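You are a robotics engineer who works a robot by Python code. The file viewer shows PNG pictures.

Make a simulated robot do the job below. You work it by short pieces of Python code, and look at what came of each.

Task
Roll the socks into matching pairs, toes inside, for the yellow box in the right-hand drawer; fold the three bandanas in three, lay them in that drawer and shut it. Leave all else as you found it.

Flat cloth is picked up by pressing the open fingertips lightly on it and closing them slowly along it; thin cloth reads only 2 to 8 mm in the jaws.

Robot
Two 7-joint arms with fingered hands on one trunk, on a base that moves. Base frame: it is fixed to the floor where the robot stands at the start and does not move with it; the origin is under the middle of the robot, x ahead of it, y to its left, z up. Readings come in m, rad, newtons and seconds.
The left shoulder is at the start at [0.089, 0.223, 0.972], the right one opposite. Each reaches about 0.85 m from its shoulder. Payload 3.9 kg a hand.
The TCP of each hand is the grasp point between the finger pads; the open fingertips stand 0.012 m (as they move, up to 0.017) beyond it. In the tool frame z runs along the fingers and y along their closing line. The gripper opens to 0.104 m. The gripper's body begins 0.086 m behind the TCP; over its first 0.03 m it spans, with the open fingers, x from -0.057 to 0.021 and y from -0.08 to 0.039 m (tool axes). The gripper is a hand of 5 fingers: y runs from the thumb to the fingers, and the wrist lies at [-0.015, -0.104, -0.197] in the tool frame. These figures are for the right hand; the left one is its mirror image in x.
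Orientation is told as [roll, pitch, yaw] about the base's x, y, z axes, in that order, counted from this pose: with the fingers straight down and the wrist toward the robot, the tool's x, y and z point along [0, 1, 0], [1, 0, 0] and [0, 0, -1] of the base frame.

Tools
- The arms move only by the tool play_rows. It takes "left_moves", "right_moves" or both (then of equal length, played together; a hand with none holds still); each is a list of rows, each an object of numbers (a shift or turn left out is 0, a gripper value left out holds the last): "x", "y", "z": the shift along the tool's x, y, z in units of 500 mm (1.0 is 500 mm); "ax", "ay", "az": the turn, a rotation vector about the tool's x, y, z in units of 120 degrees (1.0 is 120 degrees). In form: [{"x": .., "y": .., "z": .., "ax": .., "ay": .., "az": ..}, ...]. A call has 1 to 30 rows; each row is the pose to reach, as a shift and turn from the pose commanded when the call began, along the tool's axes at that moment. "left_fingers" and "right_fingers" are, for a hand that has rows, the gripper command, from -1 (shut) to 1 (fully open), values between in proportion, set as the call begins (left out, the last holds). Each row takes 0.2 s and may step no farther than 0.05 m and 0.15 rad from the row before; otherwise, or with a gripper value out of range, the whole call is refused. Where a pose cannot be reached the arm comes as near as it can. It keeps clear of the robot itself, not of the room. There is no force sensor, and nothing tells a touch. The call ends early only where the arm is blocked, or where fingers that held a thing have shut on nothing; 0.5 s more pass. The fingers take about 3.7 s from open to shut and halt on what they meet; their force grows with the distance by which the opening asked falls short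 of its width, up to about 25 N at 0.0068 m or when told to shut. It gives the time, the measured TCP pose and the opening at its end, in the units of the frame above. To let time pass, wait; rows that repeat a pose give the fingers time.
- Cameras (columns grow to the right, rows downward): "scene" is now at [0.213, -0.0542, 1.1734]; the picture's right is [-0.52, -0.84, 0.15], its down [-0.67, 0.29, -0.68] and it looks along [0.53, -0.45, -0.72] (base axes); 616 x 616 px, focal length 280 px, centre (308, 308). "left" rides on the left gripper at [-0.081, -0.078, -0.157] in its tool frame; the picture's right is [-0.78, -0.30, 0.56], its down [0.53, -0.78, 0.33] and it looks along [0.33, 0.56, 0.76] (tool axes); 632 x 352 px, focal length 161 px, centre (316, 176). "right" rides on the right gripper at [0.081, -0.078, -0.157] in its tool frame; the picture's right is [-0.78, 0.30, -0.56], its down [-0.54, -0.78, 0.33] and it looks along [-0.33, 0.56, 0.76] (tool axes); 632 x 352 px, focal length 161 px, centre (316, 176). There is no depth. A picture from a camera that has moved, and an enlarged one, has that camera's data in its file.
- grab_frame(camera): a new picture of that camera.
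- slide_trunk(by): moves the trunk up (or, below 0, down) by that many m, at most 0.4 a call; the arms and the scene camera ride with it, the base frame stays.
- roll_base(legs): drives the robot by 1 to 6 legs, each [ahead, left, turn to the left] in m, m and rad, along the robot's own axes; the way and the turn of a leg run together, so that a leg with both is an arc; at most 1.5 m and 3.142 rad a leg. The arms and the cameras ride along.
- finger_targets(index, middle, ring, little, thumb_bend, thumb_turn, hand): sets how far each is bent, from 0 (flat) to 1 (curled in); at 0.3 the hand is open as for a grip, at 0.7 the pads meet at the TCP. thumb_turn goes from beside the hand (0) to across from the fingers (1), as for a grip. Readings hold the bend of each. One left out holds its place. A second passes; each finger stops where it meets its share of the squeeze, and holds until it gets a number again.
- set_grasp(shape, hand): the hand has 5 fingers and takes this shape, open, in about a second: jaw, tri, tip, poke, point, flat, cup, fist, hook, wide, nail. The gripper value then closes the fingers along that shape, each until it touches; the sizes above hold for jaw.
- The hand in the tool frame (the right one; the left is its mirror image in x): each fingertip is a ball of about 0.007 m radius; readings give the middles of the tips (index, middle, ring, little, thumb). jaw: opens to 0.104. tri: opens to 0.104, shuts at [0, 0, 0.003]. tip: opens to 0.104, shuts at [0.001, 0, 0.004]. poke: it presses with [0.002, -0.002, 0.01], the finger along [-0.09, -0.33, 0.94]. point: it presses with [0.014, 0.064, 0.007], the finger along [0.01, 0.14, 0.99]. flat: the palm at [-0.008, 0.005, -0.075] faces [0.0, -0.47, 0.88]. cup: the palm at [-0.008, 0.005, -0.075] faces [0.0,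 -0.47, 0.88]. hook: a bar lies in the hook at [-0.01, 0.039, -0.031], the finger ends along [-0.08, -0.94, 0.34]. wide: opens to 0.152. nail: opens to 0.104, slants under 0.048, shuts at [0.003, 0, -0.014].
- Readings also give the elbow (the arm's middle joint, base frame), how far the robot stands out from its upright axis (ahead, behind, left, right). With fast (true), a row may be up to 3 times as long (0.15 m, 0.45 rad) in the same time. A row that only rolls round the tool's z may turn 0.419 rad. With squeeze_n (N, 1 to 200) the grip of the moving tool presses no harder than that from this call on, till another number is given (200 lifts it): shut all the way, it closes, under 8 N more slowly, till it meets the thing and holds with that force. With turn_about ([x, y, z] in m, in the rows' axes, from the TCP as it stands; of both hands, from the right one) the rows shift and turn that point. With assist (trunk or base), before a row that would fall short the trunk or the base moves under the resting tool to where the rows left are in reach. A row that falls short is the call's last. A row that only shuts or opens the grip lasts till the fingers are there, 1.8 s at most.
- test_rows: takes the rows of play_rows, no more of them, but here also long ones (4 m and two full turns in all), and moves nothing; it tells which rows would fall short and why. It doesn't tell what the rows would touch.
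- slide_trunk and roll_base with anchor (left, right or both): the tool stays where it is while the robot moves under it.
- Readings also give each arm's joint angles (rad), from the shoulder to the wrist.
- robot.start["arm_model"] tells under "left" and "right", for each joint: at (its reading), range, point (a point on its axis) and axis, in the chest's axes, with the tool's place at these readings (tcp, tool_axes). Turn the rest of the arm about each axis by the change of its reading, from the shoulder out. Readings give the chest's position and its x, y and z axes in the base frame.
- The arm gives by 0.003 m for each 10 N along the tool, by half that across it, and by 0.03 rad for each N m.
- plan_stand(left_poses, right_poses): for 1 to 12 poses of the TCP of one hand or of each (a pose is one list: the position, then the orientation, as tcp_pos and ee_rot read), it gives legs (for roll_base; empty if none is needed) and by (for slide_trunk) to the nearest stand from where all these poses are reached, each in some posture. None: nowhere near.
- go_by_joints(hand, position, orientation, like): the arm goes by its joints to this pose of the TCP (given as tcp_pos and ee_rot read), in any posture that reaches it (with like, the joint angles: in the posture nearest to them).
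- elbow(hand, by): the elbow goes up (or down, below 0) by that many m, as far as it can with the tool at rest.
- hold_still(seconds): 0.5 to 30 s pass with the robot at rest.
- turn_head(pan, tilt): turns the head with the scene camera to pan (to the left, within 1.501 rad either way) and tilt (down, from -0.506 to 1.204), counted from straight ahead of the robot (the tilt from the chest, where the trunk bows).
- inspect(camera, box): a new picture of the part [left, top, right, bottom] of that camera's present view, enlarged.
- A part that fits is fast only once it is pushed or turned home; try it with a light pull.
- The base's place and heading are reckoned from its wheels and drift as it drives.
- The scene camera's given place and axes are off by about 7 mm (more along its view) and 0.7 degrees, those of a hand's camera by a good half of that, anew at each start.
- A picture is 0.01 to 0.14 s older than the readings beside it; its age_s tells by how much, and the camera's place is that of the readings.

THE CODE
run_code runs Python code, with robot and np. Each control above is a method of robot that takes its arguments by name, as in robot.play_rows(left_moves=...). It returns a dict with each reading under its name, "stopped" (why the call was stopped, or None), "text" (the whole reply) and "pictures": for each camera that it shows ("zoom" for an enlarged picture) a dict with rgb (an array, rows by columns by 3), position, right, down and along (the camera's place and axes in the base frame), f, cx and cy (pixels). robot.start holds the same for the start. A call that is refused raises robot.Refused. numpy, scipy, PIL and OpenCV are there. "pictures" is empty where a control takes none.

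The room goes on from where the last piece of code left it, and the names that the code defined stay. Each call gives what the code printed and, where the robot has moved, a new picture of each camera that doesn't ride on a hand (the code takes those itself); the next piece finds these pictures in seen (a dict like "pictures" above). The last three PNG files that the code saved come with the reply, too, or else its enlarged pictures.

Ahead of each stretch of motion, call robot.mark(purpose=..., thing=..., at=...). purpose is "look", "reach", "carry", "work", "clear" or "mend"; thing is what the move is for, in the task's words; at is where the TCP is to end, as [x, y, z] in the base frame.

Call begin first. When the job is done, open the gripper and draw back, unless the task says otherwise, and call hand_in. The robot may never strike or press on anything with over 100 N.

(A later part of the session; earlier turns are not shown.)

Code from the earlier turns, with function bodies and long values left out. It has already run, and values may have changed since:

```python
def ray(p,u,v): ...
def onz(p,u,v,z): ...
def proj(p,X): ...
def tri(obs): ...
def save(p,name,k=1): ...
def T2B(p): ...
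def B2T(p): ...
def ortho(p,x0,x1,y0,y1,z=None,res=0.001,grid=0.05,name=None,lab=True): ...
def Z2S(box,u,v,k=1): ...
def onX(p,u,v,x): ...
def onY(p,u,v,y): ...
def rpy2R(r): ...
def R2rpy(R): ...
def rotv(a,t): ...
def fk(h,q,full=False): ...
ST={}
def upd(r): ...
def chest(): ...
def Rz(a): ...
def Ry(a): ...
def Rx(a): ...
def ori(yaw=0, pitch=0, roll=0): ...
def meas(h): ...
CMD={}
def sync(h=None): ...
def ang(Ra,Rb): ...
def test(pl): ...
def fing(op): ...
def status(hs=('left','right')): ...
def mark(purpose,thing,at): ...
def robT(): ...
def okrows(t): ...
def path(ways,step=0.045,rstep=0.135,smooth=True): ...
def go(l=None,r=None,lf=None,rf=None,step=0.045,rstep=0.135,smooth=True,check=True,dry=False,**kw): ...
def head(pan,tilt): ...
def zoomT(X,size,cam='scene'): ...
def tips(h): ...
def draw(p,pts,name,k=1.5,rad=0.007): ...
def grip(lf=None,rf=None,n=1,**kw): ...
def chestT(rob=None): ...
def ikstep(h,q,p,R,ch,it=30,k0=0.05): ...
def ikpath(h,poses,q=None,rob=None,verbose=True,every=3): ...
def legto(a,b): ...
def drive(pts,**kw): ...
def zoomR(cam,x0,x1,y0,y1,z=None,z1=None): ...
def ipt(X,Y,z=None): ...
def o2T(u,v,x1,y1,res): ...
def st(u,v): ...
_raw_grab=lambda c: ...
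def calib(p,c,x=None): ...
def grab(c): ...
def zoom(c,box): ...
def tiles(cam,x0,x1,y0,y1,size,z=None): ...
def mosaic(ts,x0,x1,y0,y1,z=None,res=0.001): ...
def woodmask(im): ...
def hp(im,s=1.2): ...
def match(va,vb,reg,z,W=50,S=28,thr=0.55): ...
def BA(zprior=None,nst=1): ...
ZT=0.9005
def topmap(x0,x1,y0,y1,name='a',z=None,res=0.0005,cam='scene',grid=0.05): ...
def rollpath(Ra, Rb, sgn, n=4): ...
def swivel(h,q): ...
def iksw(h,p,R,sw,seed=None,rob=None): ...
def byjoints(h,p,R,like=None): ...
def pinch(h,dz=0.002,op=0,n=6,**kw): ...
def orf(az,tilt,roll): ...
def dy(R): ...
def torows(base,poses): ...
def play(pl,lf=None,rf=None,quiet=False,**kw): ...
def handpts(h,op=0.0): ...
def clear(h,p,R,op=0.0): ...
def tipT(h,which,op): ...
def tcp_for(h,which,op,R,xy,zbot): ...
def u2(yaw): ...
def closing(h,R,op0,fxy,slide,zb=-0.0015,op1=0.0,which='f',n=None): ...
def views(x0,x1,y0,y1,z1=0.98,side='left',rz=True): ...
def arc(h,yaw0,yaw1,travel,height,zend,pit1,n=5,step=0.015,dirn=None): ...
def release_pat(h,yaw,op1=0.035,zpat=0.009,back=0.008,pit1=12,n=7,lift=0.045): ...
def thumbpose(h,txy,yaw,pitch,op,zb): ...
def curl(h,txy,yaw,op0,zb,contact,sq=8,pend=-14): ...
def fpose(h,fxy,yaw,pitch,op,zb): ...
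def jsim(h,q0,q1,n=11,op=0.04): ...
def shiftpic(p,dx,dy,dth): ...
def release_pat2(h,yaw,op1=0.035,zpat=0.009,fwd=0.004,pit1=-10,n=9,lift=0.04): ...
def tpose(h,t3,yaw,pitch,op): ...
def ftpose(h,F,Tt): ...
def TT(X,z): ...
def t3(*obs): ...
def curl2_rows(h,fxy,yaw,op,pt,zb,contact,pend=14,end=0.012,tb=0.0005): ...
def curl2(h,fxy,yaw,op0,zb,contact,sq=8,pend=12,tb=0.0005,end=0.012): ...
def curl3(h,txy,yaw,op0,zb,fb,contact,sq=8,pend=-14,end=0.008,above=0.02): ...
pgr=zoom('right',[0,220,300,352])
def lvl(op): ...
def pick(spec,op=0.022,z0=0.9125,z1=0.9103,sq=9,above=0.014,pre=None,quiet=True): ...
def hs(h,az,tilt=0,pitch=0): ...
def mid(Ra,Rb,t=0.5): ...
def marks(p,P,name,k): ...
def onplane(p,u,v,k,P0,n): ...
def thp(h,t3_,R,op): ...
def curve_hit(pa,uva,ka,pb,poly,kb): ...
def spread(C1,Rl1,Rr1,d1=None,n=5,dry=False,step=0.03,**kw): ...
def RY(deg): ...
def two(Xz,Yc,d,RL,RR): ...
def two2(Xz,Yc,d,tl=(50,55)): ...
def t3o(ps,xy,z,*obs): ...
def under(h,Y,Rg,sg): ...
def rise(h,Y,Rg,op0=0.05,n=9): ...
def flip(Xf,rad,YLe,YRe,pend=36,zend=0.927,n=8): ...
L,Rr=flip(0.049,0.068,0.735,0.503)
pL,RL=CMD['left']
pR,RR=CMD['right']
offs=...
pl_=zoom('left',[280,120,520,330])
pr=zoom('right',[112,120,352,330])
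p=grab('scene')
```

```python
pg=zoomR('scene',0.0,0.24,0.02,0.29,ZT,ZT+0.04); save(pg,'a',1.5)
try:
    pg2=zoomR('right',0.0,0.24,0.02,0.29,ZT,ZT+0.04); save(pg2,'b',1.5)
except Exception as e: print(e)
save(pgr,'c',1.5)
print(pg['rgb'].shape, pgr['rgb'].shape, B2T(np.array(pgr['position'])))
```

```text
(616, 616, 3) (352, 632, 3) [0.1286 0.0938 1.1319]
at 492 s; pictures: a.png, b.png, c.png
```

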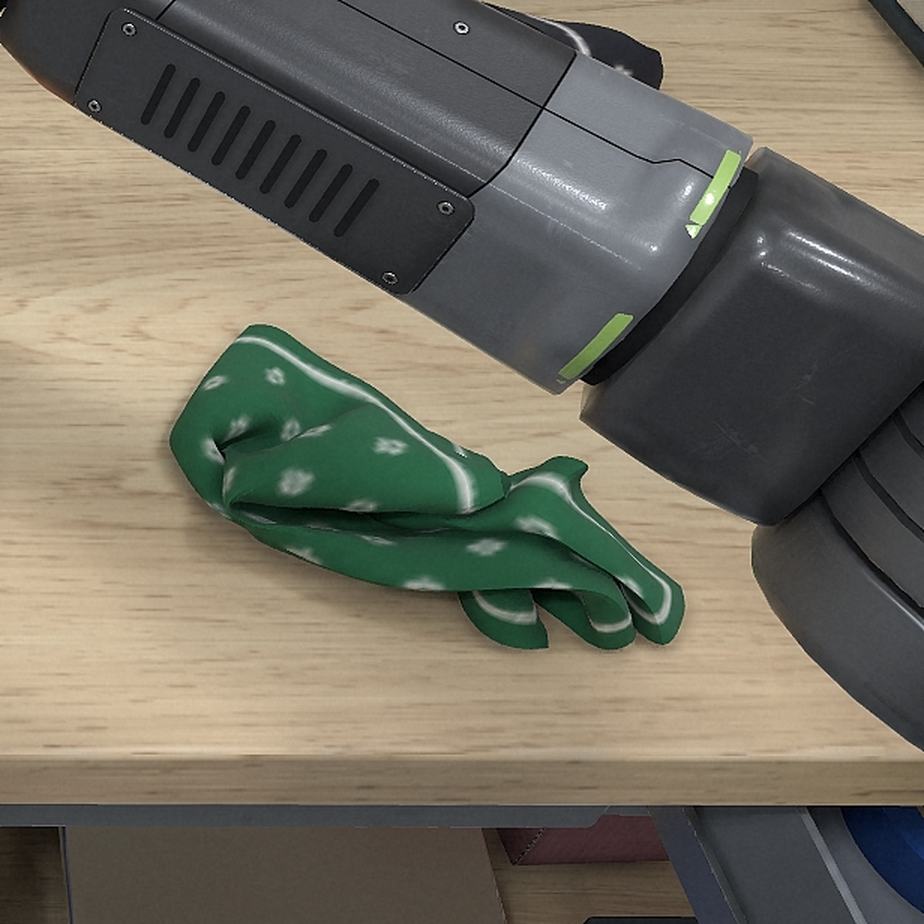

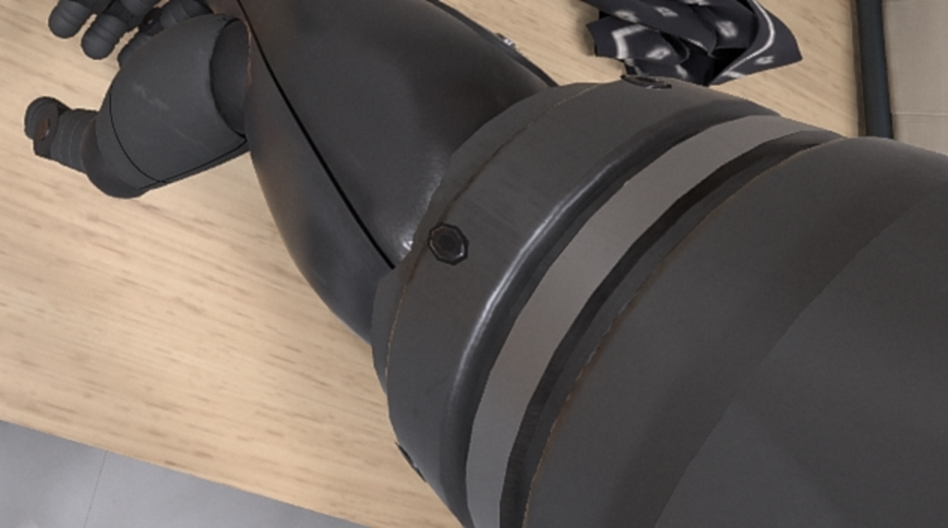

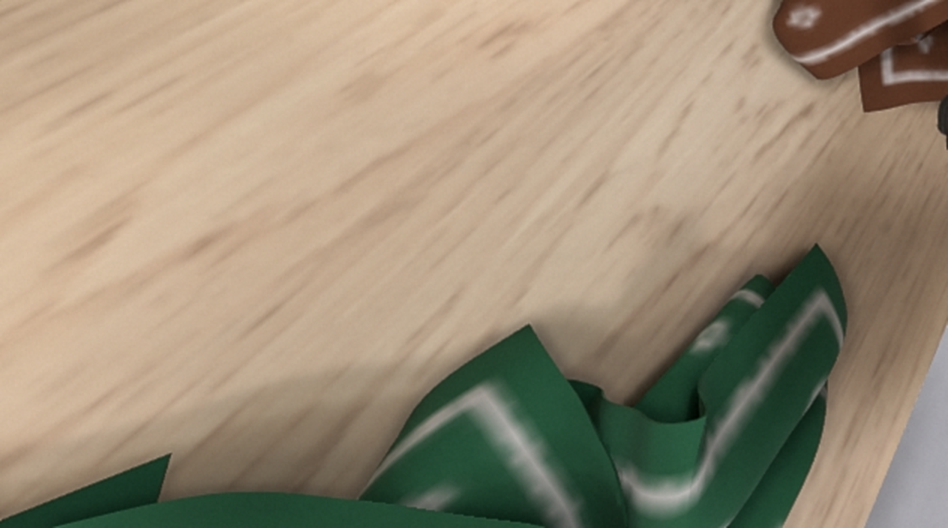

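```python
pb=topmap(-0.02,0.2,0.42,0.80,'a',z=ZT+0.006,res=0.0005,grid=0.02); save(pb,'b',1.5)
op=0.052
for yw in (90,75):
    RLp=ori(-yw,lvl(op)); RRp=ori(yw,lvl(op))
    pl=path({'left':[([0.10,0.73,0.96],RLp),([0.078,0.71,0.914],RLp)],'right':[([0.10,0.50,0.96],RRp),([0.078,0.517,0.914],RRp)]})
    for h in pl: print(h); ikpath(h,pl[h],every=4)
    go(l=[([0.10,0.73,0.96],RLp),([0.078,0.71,0.914],RLp)],r=[([0.10,0.50,0.96],RRp),([0.078,0.517,0.914],RRp)],dry=True)
print([ (j['range']) for j in robot.start['arm_model']['left']['joints']] if 'joints' in robot.start['arm_model']['left'] else robot.start['arm_model']['left'])
print(ST['stands out'])
```

```text
left
0 [0.143 0.795 0.977] [ 1.01  0.83 -0.81  1.33  1.26 -1.36  0.34] err 0.000 0.000 elbow [-0.19  0.94  1.13] d 0.52
4 [0.137 0.784 0.975] [ 1.01  0.82 -0.8   1.28  1.46 -1.33 -0.25] err 0.000 0.000 elbow [-0.19  0.94  1.13] d 0.53
8 [0.122 0.76  0.97 ] [ 1.01  0.79 -0.82  1.25  1.62 -1.39 -0.78] err 0.000 0.000 elbow [-0.18  0.93  1.13] d 0.53
12 [0.095 0.725 0.952] [ 1.    0.76 -0.89  1.3   1.72 -1.45 -1.21] err 0.000 0.000 elbow [-0.18  0.92  1.12] d 0.53
13 [0.078 0.71  0.914] [ 0.91  0.77 -0.9   1.36  1.69 -1.37 -1.2 ] err 0.000 0.000 elbow [-0.19  0.92  1.1 ] d 0.52
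right
0 [0.143 0.443 0.977] [ 1.22  0.41 -1.2   1.41  1.08 -1.3   0.95] err 0.000 0.000 elbow [-0.1   0.15  1.15] d 0.51
4 [0.137 0.453 0.975] [ 1.21  0.43 -1.2   1.38  1.25 -1.16  0.36] err 0.000 0.000 elbow [-0.1   0.14  1.14] d 0.51
8 [0.122 0.473 0.97 ] [ 1.19  0.39 -1.18  1.33  1.44 -1.13 -0.25] err 0.000 0.000 elbow [-0.1   0.15  1.14] d 0.52
12 [0.095 0.504 0.952] [ 1.16  0.32 -1.19  1.29  1.56 -1.18 -0.77] err 0.000 0.000 elbow [-0.1   0.18  1.12] d 0.53
13 [0.078 0.517 0.914] [ 1.09  0.3  -1.22  1.31  1.51 -1.11 -0.75] err 0.000 0.000 elbow [-0.11  0.18  1.1 ] d 0.52
14 rows: ['every row is in reach']
left
0 [0.143 0.794 0.977] [ 1.01  0.83 -0.81  1.34  1.25 -1.35  0.35] err 0.000 0.000 elbow [-0.19  0.94  1.13] d 0.52
4 [0.133 0.778 0.974] [ 0.98  0.84 -0.8   1.35  1.43 -1.29 -0.21] err 0.000 0.000 elbow [-0.19  0.94  1.13] d 0.52
8 [0.113 0.747 0.966] [ 0.95  0.83 -0.8   1.39  1.58 -1.31 -0.73] err 0.000 0.000 elbow [-0.2   0.94  1.12] d 0.51
11 [0.078 0.71  0.914] [ 0.82  0.82 -0.84  1.5   1.59 -1.22 -0.91] err 0.000 0.000 elbow [-0.21  0.94  1.09] d 0.49
right
0 [0.143 0.444 0.977] [ 1.22  0.41 -1.2   1.41  1.08 -1.3   0.95] err 0.000 0.000 elbow [-0.1   0.15  1.15] d 0.51
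4 [0.133 0.458 0.974] [ 1.21  0.43 -1.21  1.43  1.2  -1.14  0.41] err 0.000 0.000 elbow [-0.1   0.14  1.14] d 0.50
8 [0.113 0.485 0.966] [ 1.18  0.41 -1.22  1.43  1.35 -1.07 -0.16] err 0.000 0.000 elbow [-0.1   0.15  1.13] d 0.50
11 [0.078 0.517 0.914] [ 1.09  0.36 -1.28  1.45  1.33 -0.99 -0.36] err 0.000 0.000 elbow [-0.11  0.16  1.11] d 0.50
12 rows: ['every row is in reach']
{'at': [2.42688, 0.18029, -1.44234, 1.73573, -1.62316, 1.69314, -1.59383], 'range': [[-1.15192, 2.96706], [-0.40143, 2.56563], [-2.56563, 2.56563], [0.03491, 2.51327], [-2.86234, 2.86234], [-2.00713, 2.00713], [-3.00197, 3.00197]], 'point': [[0.039, 0.1553, 0.0001], [0.039, 0.2248, 0.0], [0.1023, 0.2426, 0.0731], [0.2504, 0.2644, 0.2479], [0.2548, 0.1688, 0.2725], [0.2369, -0.0351, 0.292], [0.281, -0.0354, 0.2592]], 'axis': [[-0.0005, -1.0, 0.0018], [-0.7559, 0.0016, 0.6547], [-0.6442, -0.1802, -0.7433], [0.7647, -0.1275, -0.6317], [0.0869, 0.9917, -0.095], [0.5976, 0.0244, 0.8014], [-0.8017, 0.0043, 0.5977]], 'slides': [False, False, False, False, False, False, False], 'tcp': [0.3924, -0.0511, 0.1321], 'tool_axes': [[0.0026, 1.0, -0.0037], [0.9598, -0.0015, 0.2806], [0.2806, -0.0043, -0.9598]]}
[0.61, 0.33, 0.53, 0.41]
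at 492 s; pictures: scene, a.png, b.png
```

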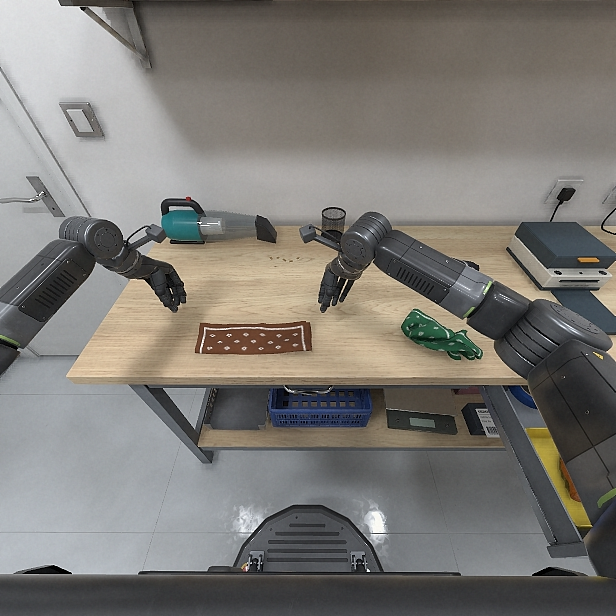

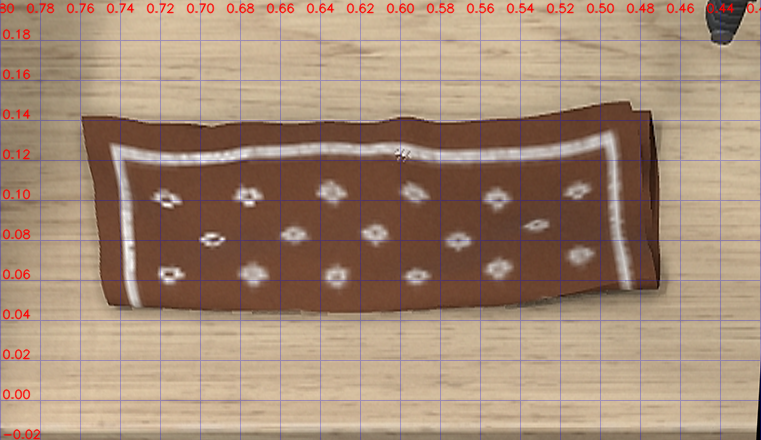

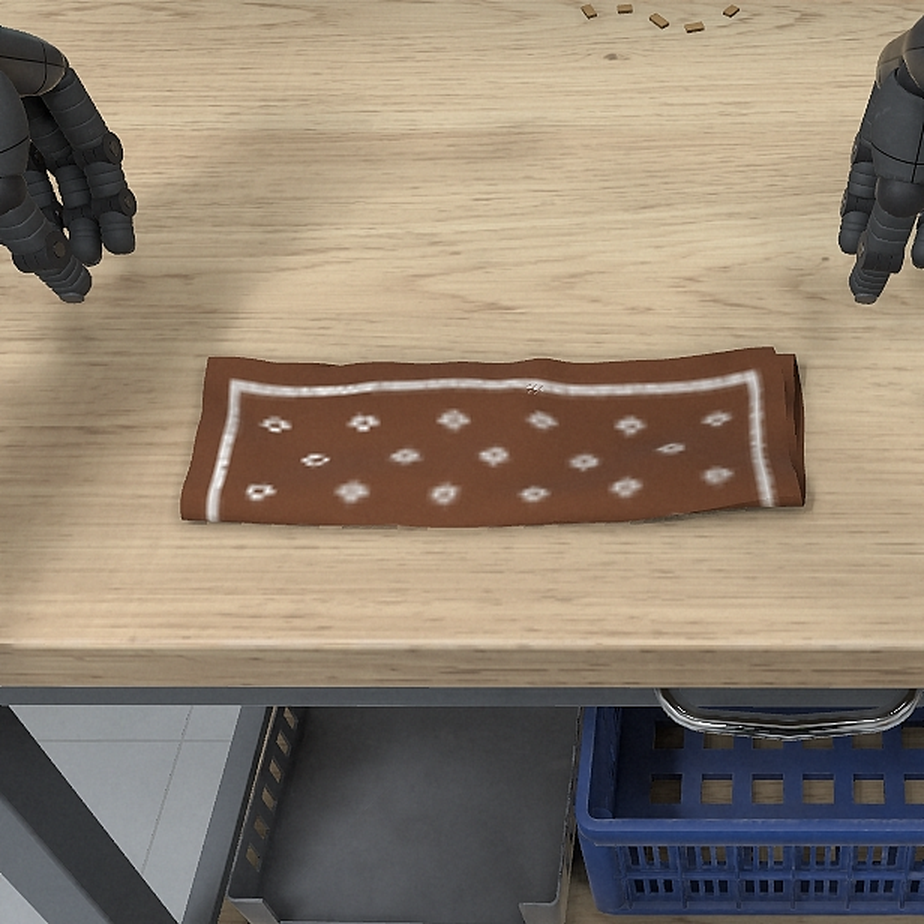

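```python
def strip_down(XL,YL,XR,YR,op=0.046,z0=0.916,pre=None,yawd=0):
    RLp=ori(-90+yawd,lvl(op)); RRp=ori(90+yawd,lvl(op))
    L=(pre[0] if pre else [])+[([XL+0.004,YL+0.004,z0+0.032],RLp),([XL,YL,z0+0.01],RLp,0.014),([XL,YL,z0],RLp,0.008)]
    R=(pre[1] if pre else [])+[([XR+0.004,YR-0.004,z0+0.032],RRp),([XR,YR,z0+0.01],RRp,0.014),([XR,YR,z0],RRp,0.008)]
    go(l=L,r=R,lf=op,rf=op,rstep=0.145)
def strip_close(op=0.046,z1=0.9145,inw=0.018,sq=4,yawd=0):
    n=int(np.ceil(op/0.0056))+2; pl={}
    for h,sg in(('left',1),('right',-1)):
        p=CMD[h][0]; pl[h]=[]
        for i in range(n):
            o=max(0,op-0.0056*(i+1)); s=inw*(1-o/op)
            pl[h].append((np.array([p[0]+sg*s*np.sin(np.radians(yawd)),p[1]-sg*s,z1]),ori(-90*sg+yawd,lvl(o))))
    play(pl,lf=0,rf=0,squeeze_n=sq)
def tp():
    for h in('left','right'): print(h,B2T(np.array(tips(h))).round(4)[[0,1,2,4]].tolist(),ST[h+'_opening'])
mark('reach','brown bandana',[0.08,0.706,0.916])
strip_down(0.078,0.706,0.084,0.526); tp()
p1=zoomR('scene',0.0,0.18,0.44,0.79,ZT,ZT+0.05); save(p1,'a',1.5)
strip_close(); tp()
p1=zoomR('scene',0.0,0.18,0.44,0.79,ZT,ZT+0.05); save(p1,'b',1.5)
```

```text
left T [0.078  0.7061 0.9167] err [0.  0.1 0.7] ang 0.001 open 0.0458 q [0.859, 0.733, -0.791, 1.37, 1.627, -1.424, -1.185]
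right T [0.0837 0.5266 0.9166] err [-0.3  0.6  0.6] ang 0.002 open 0.0456 q [1.094, 0.267, -1.201, 1.272, 1.494, -1.122, -0.756]
t 495.7 stopped None
left [[0.0719, 0.6753, 0.9131], [0.0901, 0.6756, 0.9132], [0.1064, 0.6758, 0.9158], [0.0781, 0.737, 0.9132]] 0.0458
right [[0.0776, 0.5568, 0.9134], [0.0954, 0.5566, 0.9129], [0.1127, 0.5578, 0.9173], [0.0838, 0.4959, 0.9125]] 0.0456
left T [0.0779 0.6887 0.9157] err [-0.1  0.7  1.2] ang 0.005 open 0.0 q [0.845, 0.707, -0.78, 1.37, 1.641, -1.407, -1.182]
right T [0.0838 0.545  0.9152] err [-0.2  1.   0.7] ang 0.003 open 0.0 q [1.077, 0.23, -1.185, 1.237, 1.504, -1.096, -0.778]
t 498.3 stopped None
left [[0.0713, 0.6834, 0.9111], [0.0884, 0.6878, 0.9104], [0.1061, 0.6886, 0.9159], [0.077, 0.6977, 0.9116]] 0.0
right [[0.0778, 0.5479, 0.9115], [0.0948, 0.545, 0.9096], [0.1116, 0.5445, 0.9138], [0.084, 0.5397, 0.9104]] 0.0
at 499 s; pictures: scene, a.png, b.png
```

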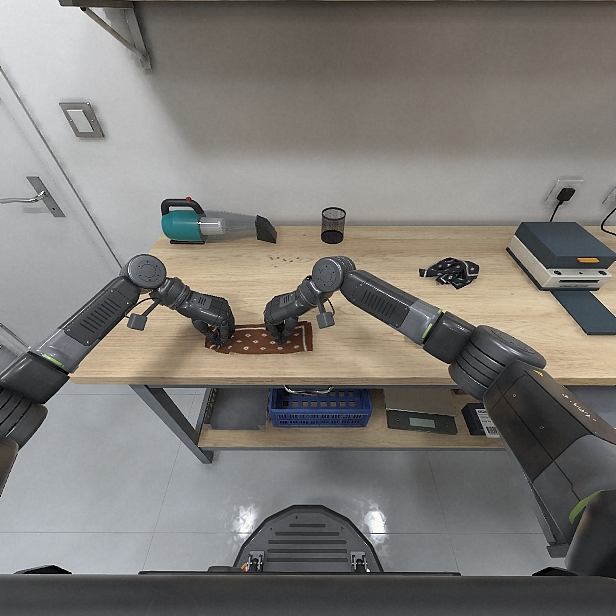

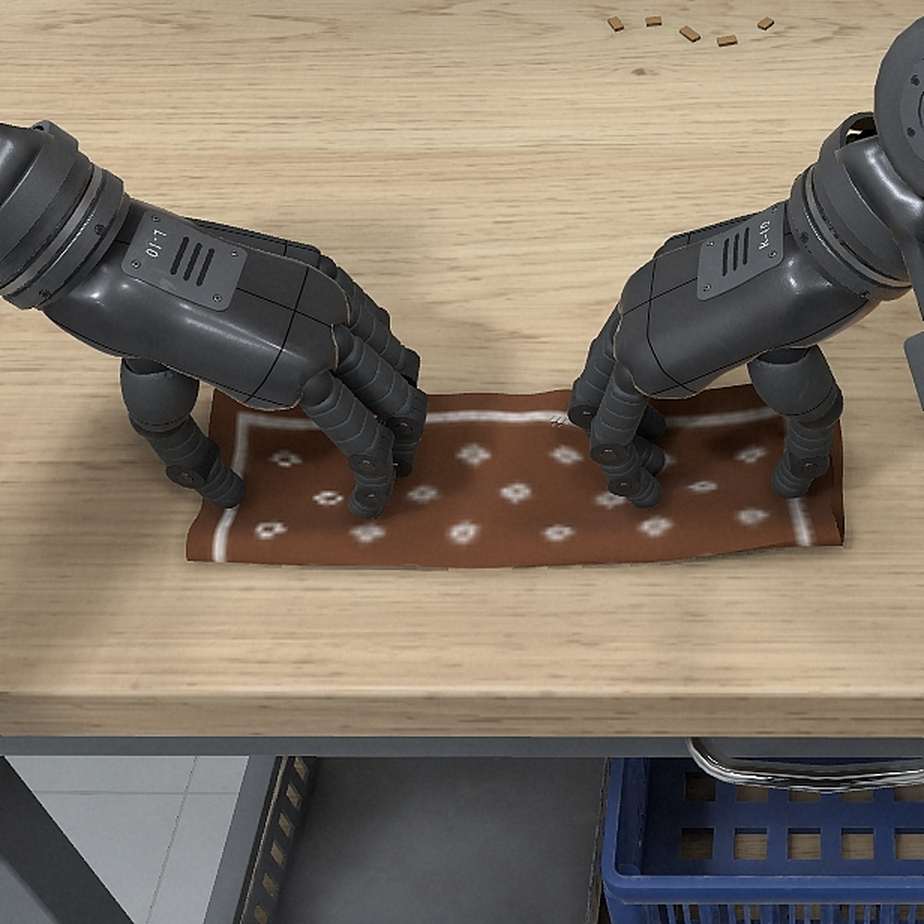

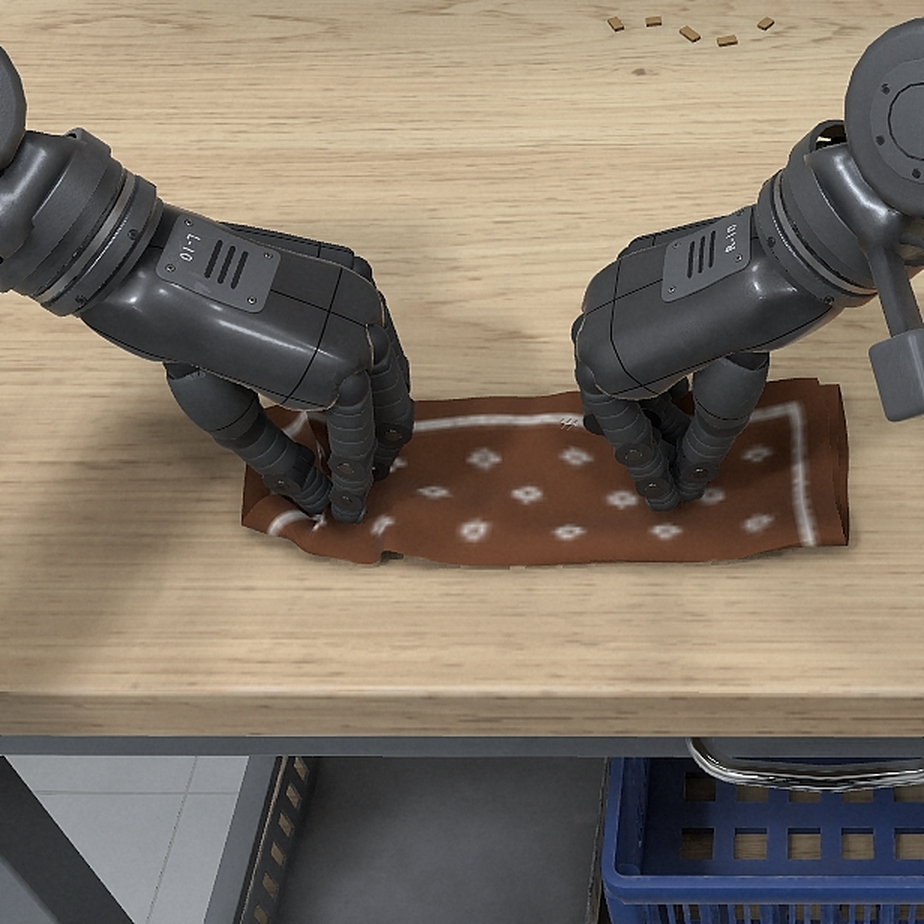

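```python
a=zoomR('left',0.03,0.15,0.65,0.76,ZT,ZT+0.03); save(a,'a',1.5)
b=zoomR('right',0.03,0.15,0.46,0.58,ZT,ZT+0.03); save(b,'b',1.5)
c=zoomR('scene',0.03,0.15,0.65,0.76,ZT,ZT+0.03); save(c,'c',1.5)
```

```text
at 499 s; pictures: a.png, b.png, c.png
```

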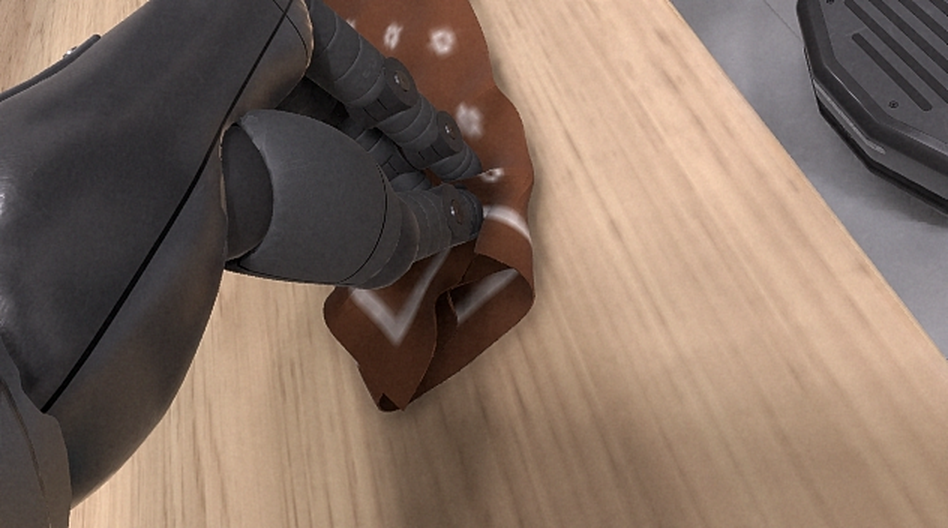

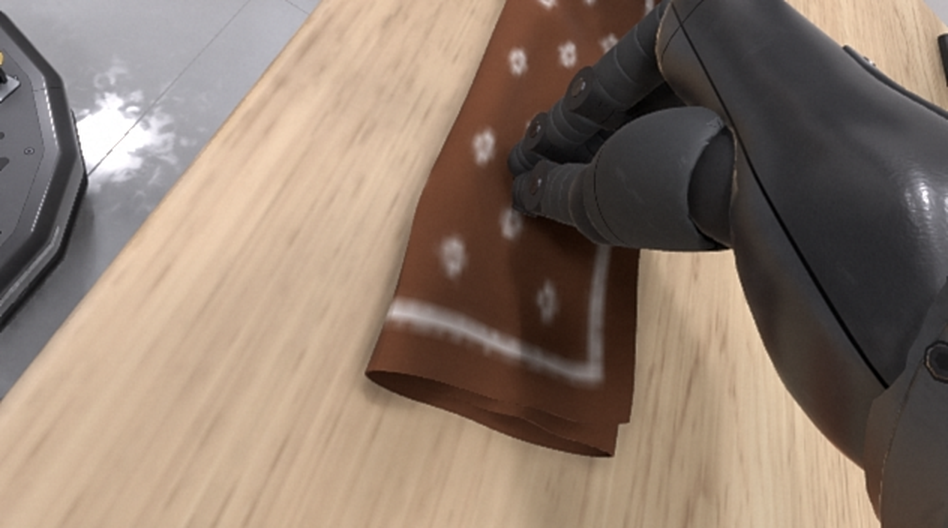

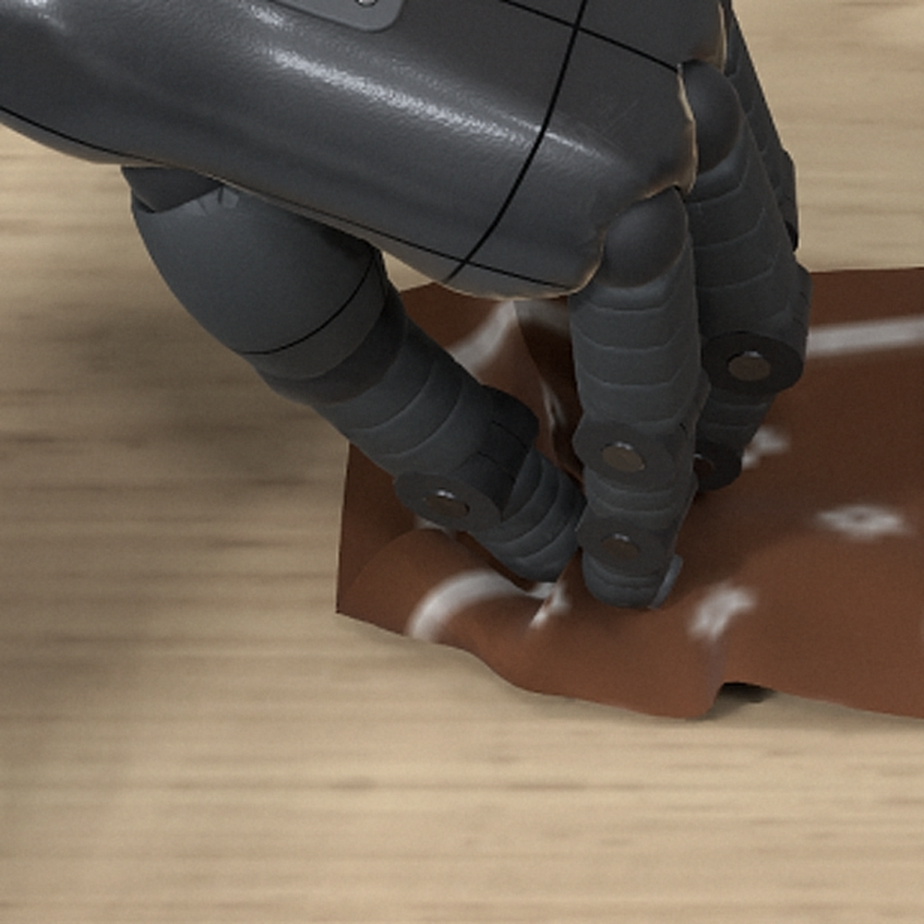

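```python
mark('mend','brown bandana',[0.078,0.708,0.9145])
op=0.048; n=9; p=CMD['left'][0]
pl={'left':[(np.array([p[0],p[1]+0.02*min(1,0.0056*(i+1)/op),0.9145+0.001*i/n]),ori(-90,lvl(min(op,0.0056*(i+1))))) for i in range(n)]}
play(pl,lf=op); tp()
a=zoomR('left',0.03,0.15,0.65,0.78,ZT,ZT+0.03); save(a,'a',1.5)
p1=zoomR('scene',0.0,0.18,0.44,0.79,ZT,ZT+0.05); save(p1,'b',1.5)
```

```text
left T [0.0776 0.7081 0.916 ] err [-0.4  0.1  0.6] ang 0.002 open 0.0476 q [0.873, 0.745, -0.815, 1.37, 1.648, -1.414, -1.19]
t 500.6 stopped None
left [[0.0713, 0.6768, 0.9123], [0.0884, 0.6777, 0.9135], [0.105, 0.6769, 0.9165], [0.0778, 0.7396, 0.9129]] 0.0476
right [[0.078, 0.5485, 0.9106], [0.0948, 0.5451, 0.9097], [0.1115, 0.5446, 0.9139], [0.0827, 0.5406, 0.9116]] 0.0
at 501 s; pictures: scene, a.png, b.png
```

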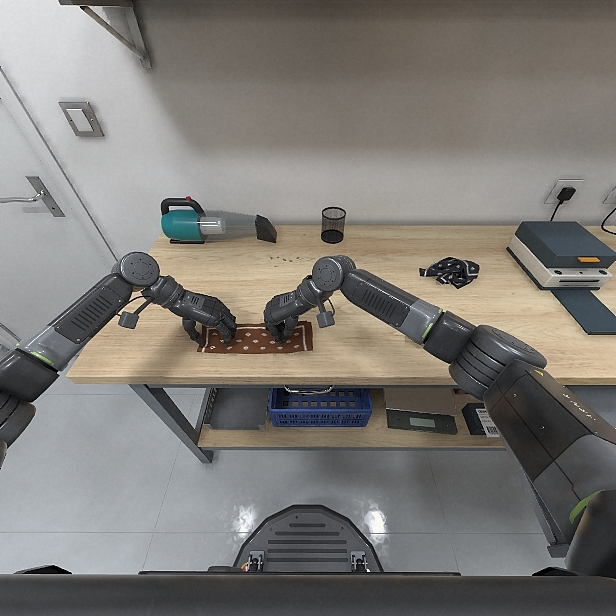

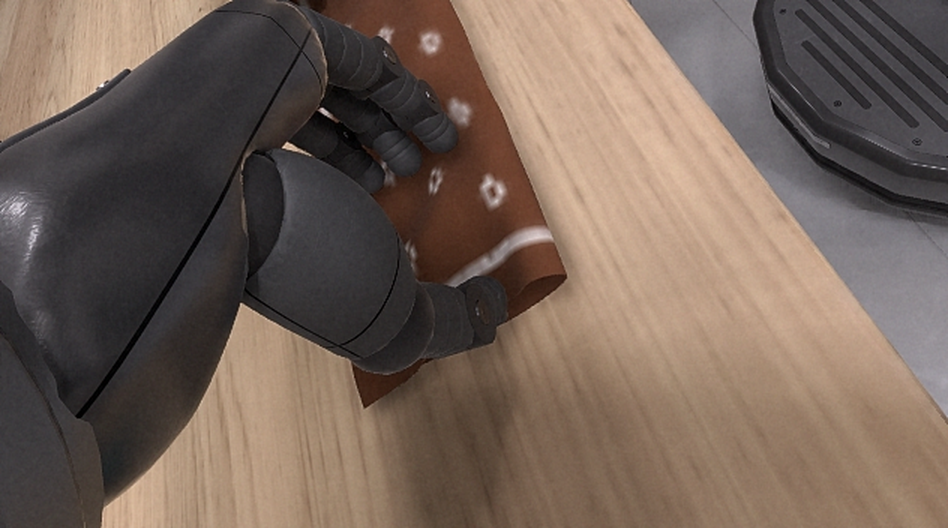

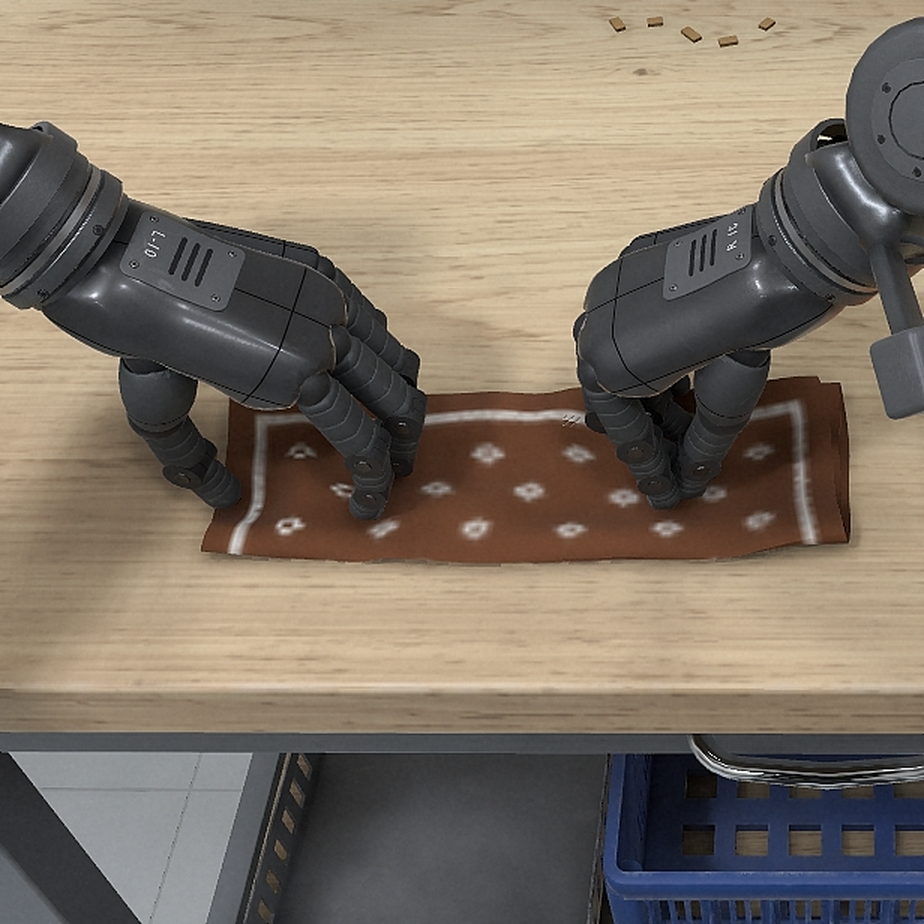

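```python
YW=12
RSL=ori(-YW,1,3); RSR=ori(YW,1,-3)
for h,R in(('left',RSL),('right',RSR)):
    cam=np.array([0.081*(1 if h=='right' else -1),-0.078,-0.157]); print(h,(R@cam).round(3),(R@np.array([-0.011*(1 if h=='right' else -1),0.03,0.004])).round(4),(R@tipT(h,'t',0.045)).round(4))
print(hs('right',90,87).round(3), ori(0,0,3).round(3))
```

```text
left [-0.092 -0.071  0.154] [ 0.0316  0.0047 -0.0039] [-0.0296  0.0064 -0.0025]
right [-0.092  0.071  0.154] [ 0.0316 -0.0047 -0.0039] [-0.0296 -0.0064 -0.0025]
[[ 0.     1.     0.   ]
 [ 0.999  0.     0.052]
 [ 0.052  0.    -0.999]] [[ 0.     1.     0.   ]
 [ 0.999  0.     0.052]
 [ 0.052  0.    -0.999]]
at 501 s; pictures: none, as the robot has not moved
```

```python
RSL=ori(-YW,1,-3); RSR=ori(YW,1,3)
def fold_down(XL,YL,XR,YR,op=0.045,z0=0.9125,pre=None):
    L=(pre[0] if pre else [])+[([XL,YL+0.003,z0+0.03],RSL),([XL,YL,z0+0.009],RSL,0.014),([XL,YL,z0],RSL,0.008)]
    R=(pre[1] if pre else [])+[([XR,YR-0.003,z0+0.03],RSR),([XR,YR,z0+0.009],RSR,0.014),([XR,YR,z0],RSR,0.008)]
    go(l=L,r=R,lf=op,rf=op,rstep=0.145)
def fold_close(op=0.045,z1=0.9122,back=0.012,sq=4,hands=('left','right')):
    n=int(np.ceil(op/0.0056))+2; pl={}
    for h in hands:
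        p,R=CMD[h]; d=R[:,1]*np.array([1,1,0]); d/=np.linalg.norm(d); pl[h]=[]
        for i in range(n):
            o=max(0,op-0.0056*(i+1)); q=p-d*back*(1-o/op); q[2]=z1; pl[h].append((q,R))
    play(pl,**{h[0]+'f':0 for h in hands},squeeze_n=sq)
mark('mend','brown bandana',[0.122,0.698,0.9125])
pl_,Rl=CMD['left']; pr_,Rr=CMD['right']
play({'left':[(pl_+[0,0,0.012],Rl)],'right':[(pr_+[0,0,0.012],Rr)]},quiet=True)
fold_down(0.123,0.698,0.129,0.515,pre=([([0.09,0.725,0.945],mid(Rl,RSL,0.25))],[([0.096,0.505,0.945],mid(Rr,RSR,0.25))])); tp()
p1=zoomR('scene',0.0,0.18,0.44,0.79,ZT,ZT+0.05); save(p1,'a',1.5)
a=zoomR('left',0.03,0.18,0.65,0.76,ZT,ZT+0.03); save(a,'b',1.5)
b=zoomR('right',0.03,0.18,0.46,0.58,ZT,ZT+0.03); save(b,'c',1.5)
```

```text
left T [0.1224 0.6985 0.9137] err [-0.6  0.5  1.2] ang 0.001 open 0.0456 q [0.749, 0.756, -0.813, 1.719, 0.761, -1.168, 0.522]
right T [0.1289 0.5158 0.9135] err [-0.1  0.8  1. ] ang 0.004 open 0.043 q [1.04, 0.229, -1.236, 1.48, 0.55, -1.278, 0.977]
t 504.8 stopped None
left [[0.1496, 0.6861, 0.9086], [0.1528, 0.7028, 0.9092], [0.1572, 0.7182, 0.9117], [0.0912, 0.7044, 0.911]] 0.0456
right [[0.1558, 0.5275, 0.9092], [0.1602, 0.5102, 0.9086], [0.1639, 0.4952, 0.9118], [0.0994, 0.5098, 0.9119]] 0.043
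at 505 s; pictures: scene, a.png, b.png, c.png
```

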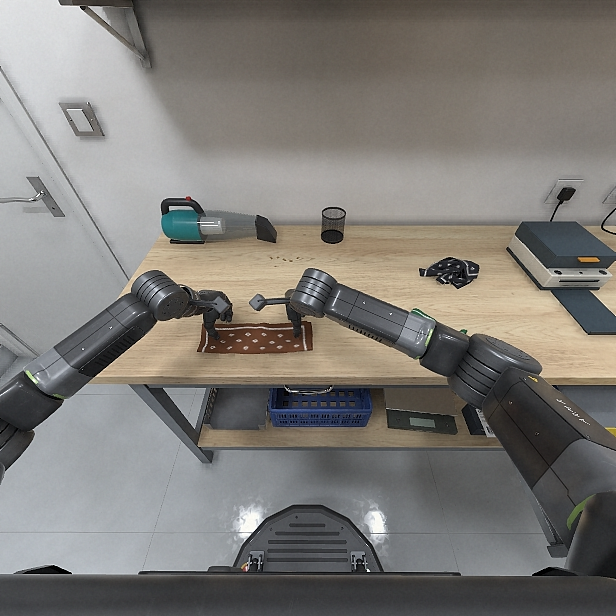

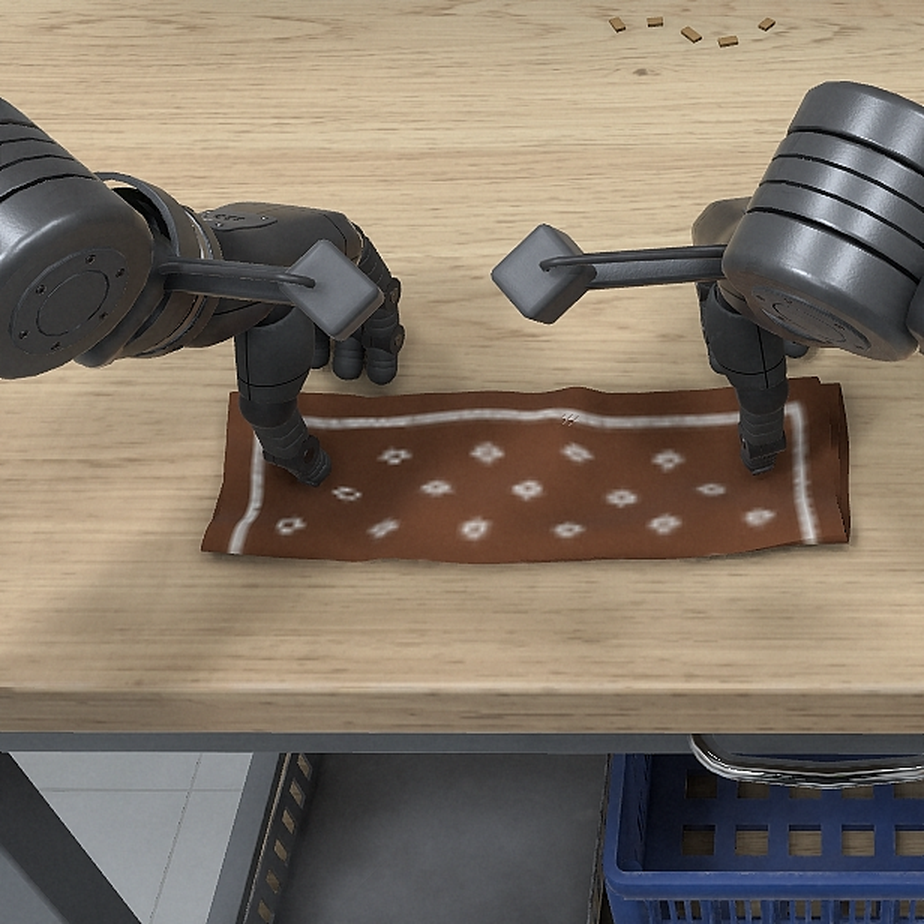

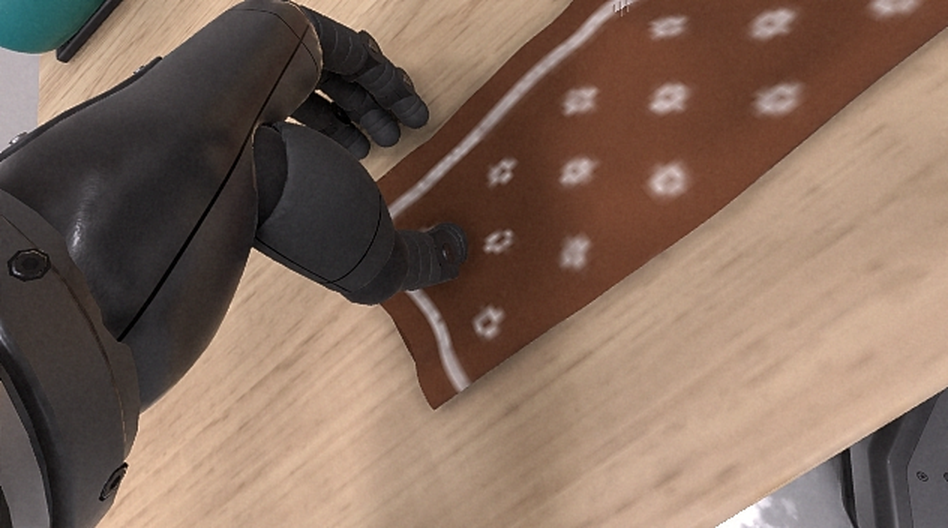

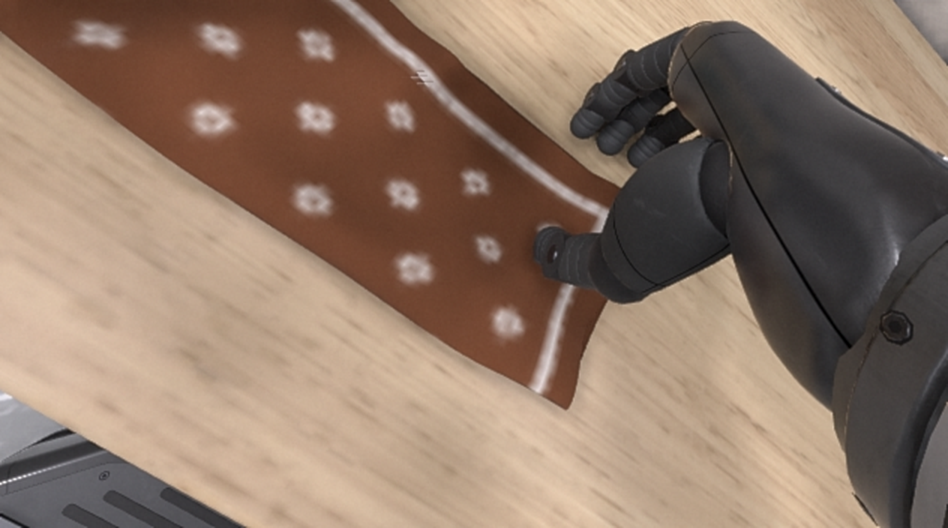

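```python
fold_close(z1=0.9124); tp()
p1=zoomR('scene',0.0,0.18,0.44,0.79,ZT,ZT+0.05); save(p1,'a',1.5)
a=zoomR('left',0.03,0.18,0.65,0.76,ZT,ZT+0.03); save(a,'b',1.5)
b=zoomR('right',0.03,0.18,0.46,0.58,ZT,ZT+0.03); save(b,'c',1.5)
```

```text
left T [0.1109 0.7014 0.9143] err [-0.3  0.9  1.9] ang 0.004 open 0.0 q [0.724, 0.785, -0.808, 1.765, 0.759, -1.169, 0.539]
right T [0.1172 0.5134 0.9135] err [-0.1  0.9  1.1] ang 0.004 open 0.0 q [1.035, 0.251, -1.253, 1.531, 0.546, -1.293, 1.011]
t 507.4 stopped None
left [[0.1151, 0.694, 0.9093], [0.1156, 0.7111, 0.9091], [0.1169, 0.7279, 0.9128], [0.0997, 0.7026, 0.9109]] 0.0
right [[0.1206, 0.5225, 0.9091], [0.1225, 0.5026, 0.9092], [0.1233, 0.4863, 0.9124], [0.1088, 0.5117, 0.9103]] 0.0
at 510 s; pictures: scene, a.png, b.png, c.png
```

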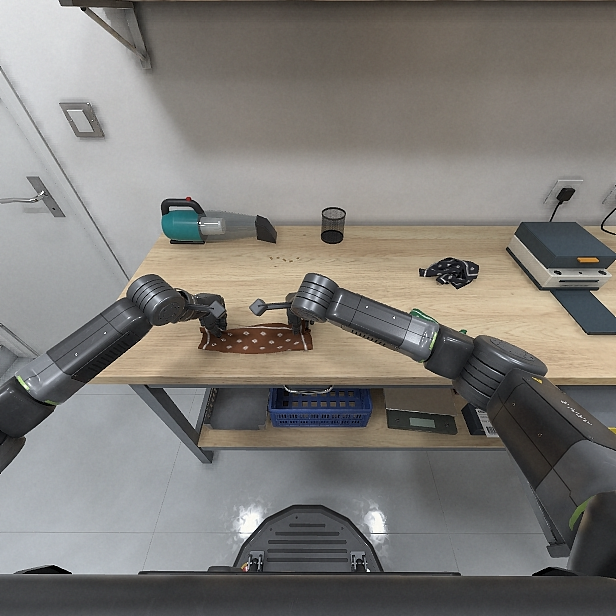

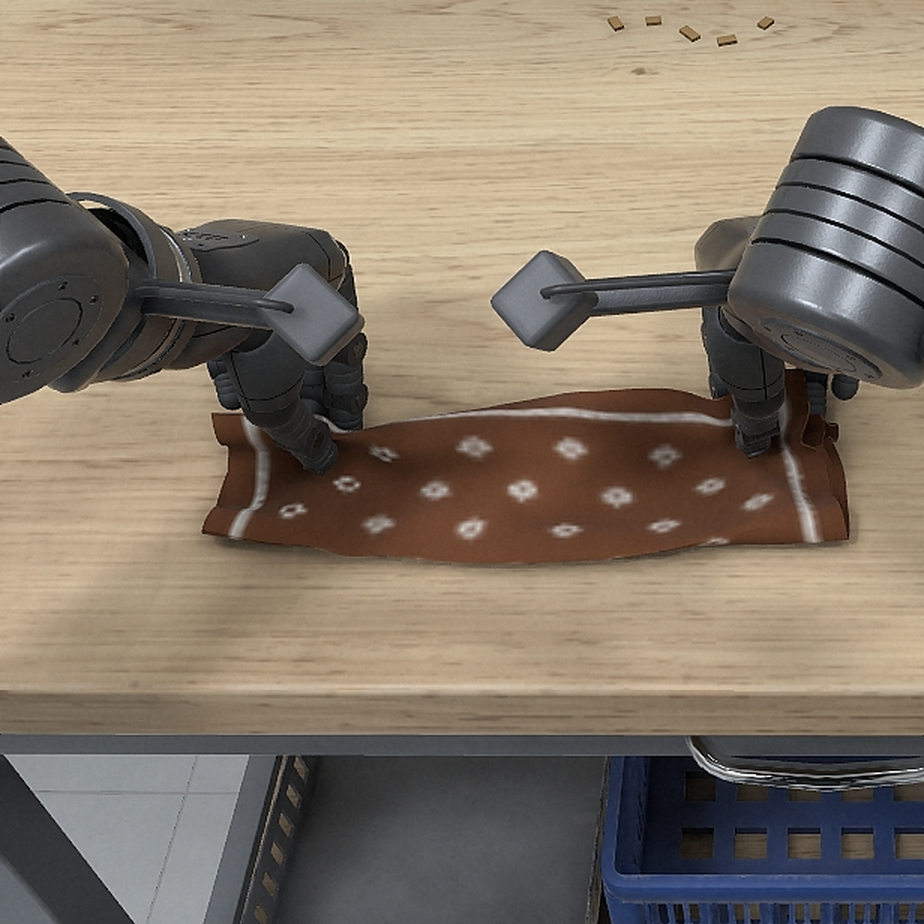

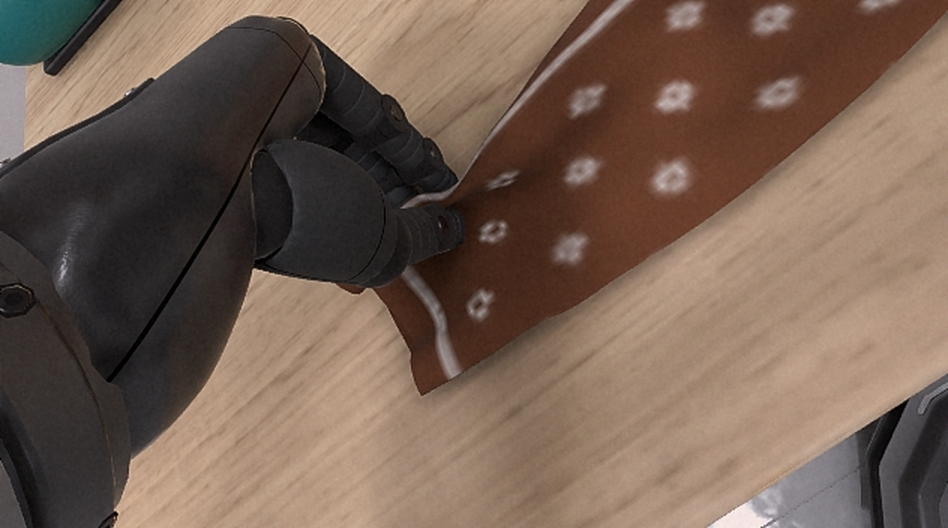

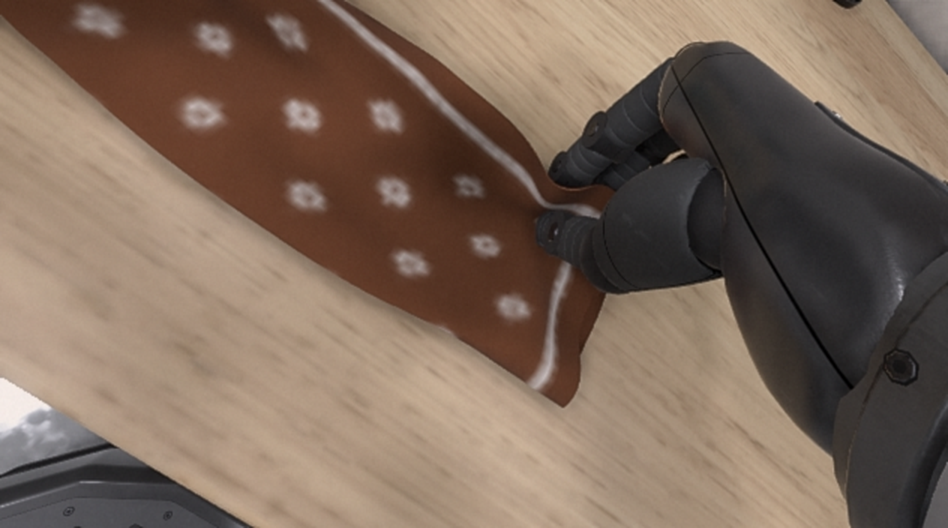

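```python
mark('carry','brown bandana',[0.09,0.70,0.965])
pL=CMD['left'][0].copy(); pR=CMD['right'][0].copy()
go(l=[(pL+[-0.001,0,0.015],RSL,0.008),(pL+[-0.012,0,0.05],RSL,0.015)],r=[(pR+[-0.001,0,0.015],RSR,0.008),(pR+[-0.012,0,0.05],RSR,0.015)]); tp()
p1=zoomR('scene',0.0,0.18,0.44,0.79,ZT,ZT+0.07); save(p1,'a',1.5)
a=zoomR('left',0.03,0.15,0.62,0.76,ZT,ZT+0.07); save(a,'b',1.5)
b=zoomR('right',0.03,0.15,0.46,0.60,ZT,ZT+0.07); save(b,'c',1.5)
```

```text
left T [0.0983 0.7011 0.9641] err [-0.9  0.6  1.7] ang 0.003 open 0.0 q [0.791, 0.831, -0.785, 1.871, 0.826, -1.279, 0.579]
right T [0.1048 0.5132 0.9637] err [-0.4  0.7  1.3] ang 0.004 open 0.0 q [1.089, 0.264, -1.204, 1.639, 0.597, -1.422, 1.019]
t 511.0 stopped None
left [[0.1028, 0.6946, 0.9593], [0.103, 0.7108, 0.9589], [0.1043, 0.7276, 0.9625], [0.0885, 0.7016, 0.9606]] 0.0
right [[0.1082, 0.5223, 0.9593], [0.1101, 0.5024, 0.9594], [0.1109, 0.4861, 0.9626], [0.0965, 0.5115, 0.9605]] 0.0
at 511 s; pictures: scene, a.png, b.png, c.png
```

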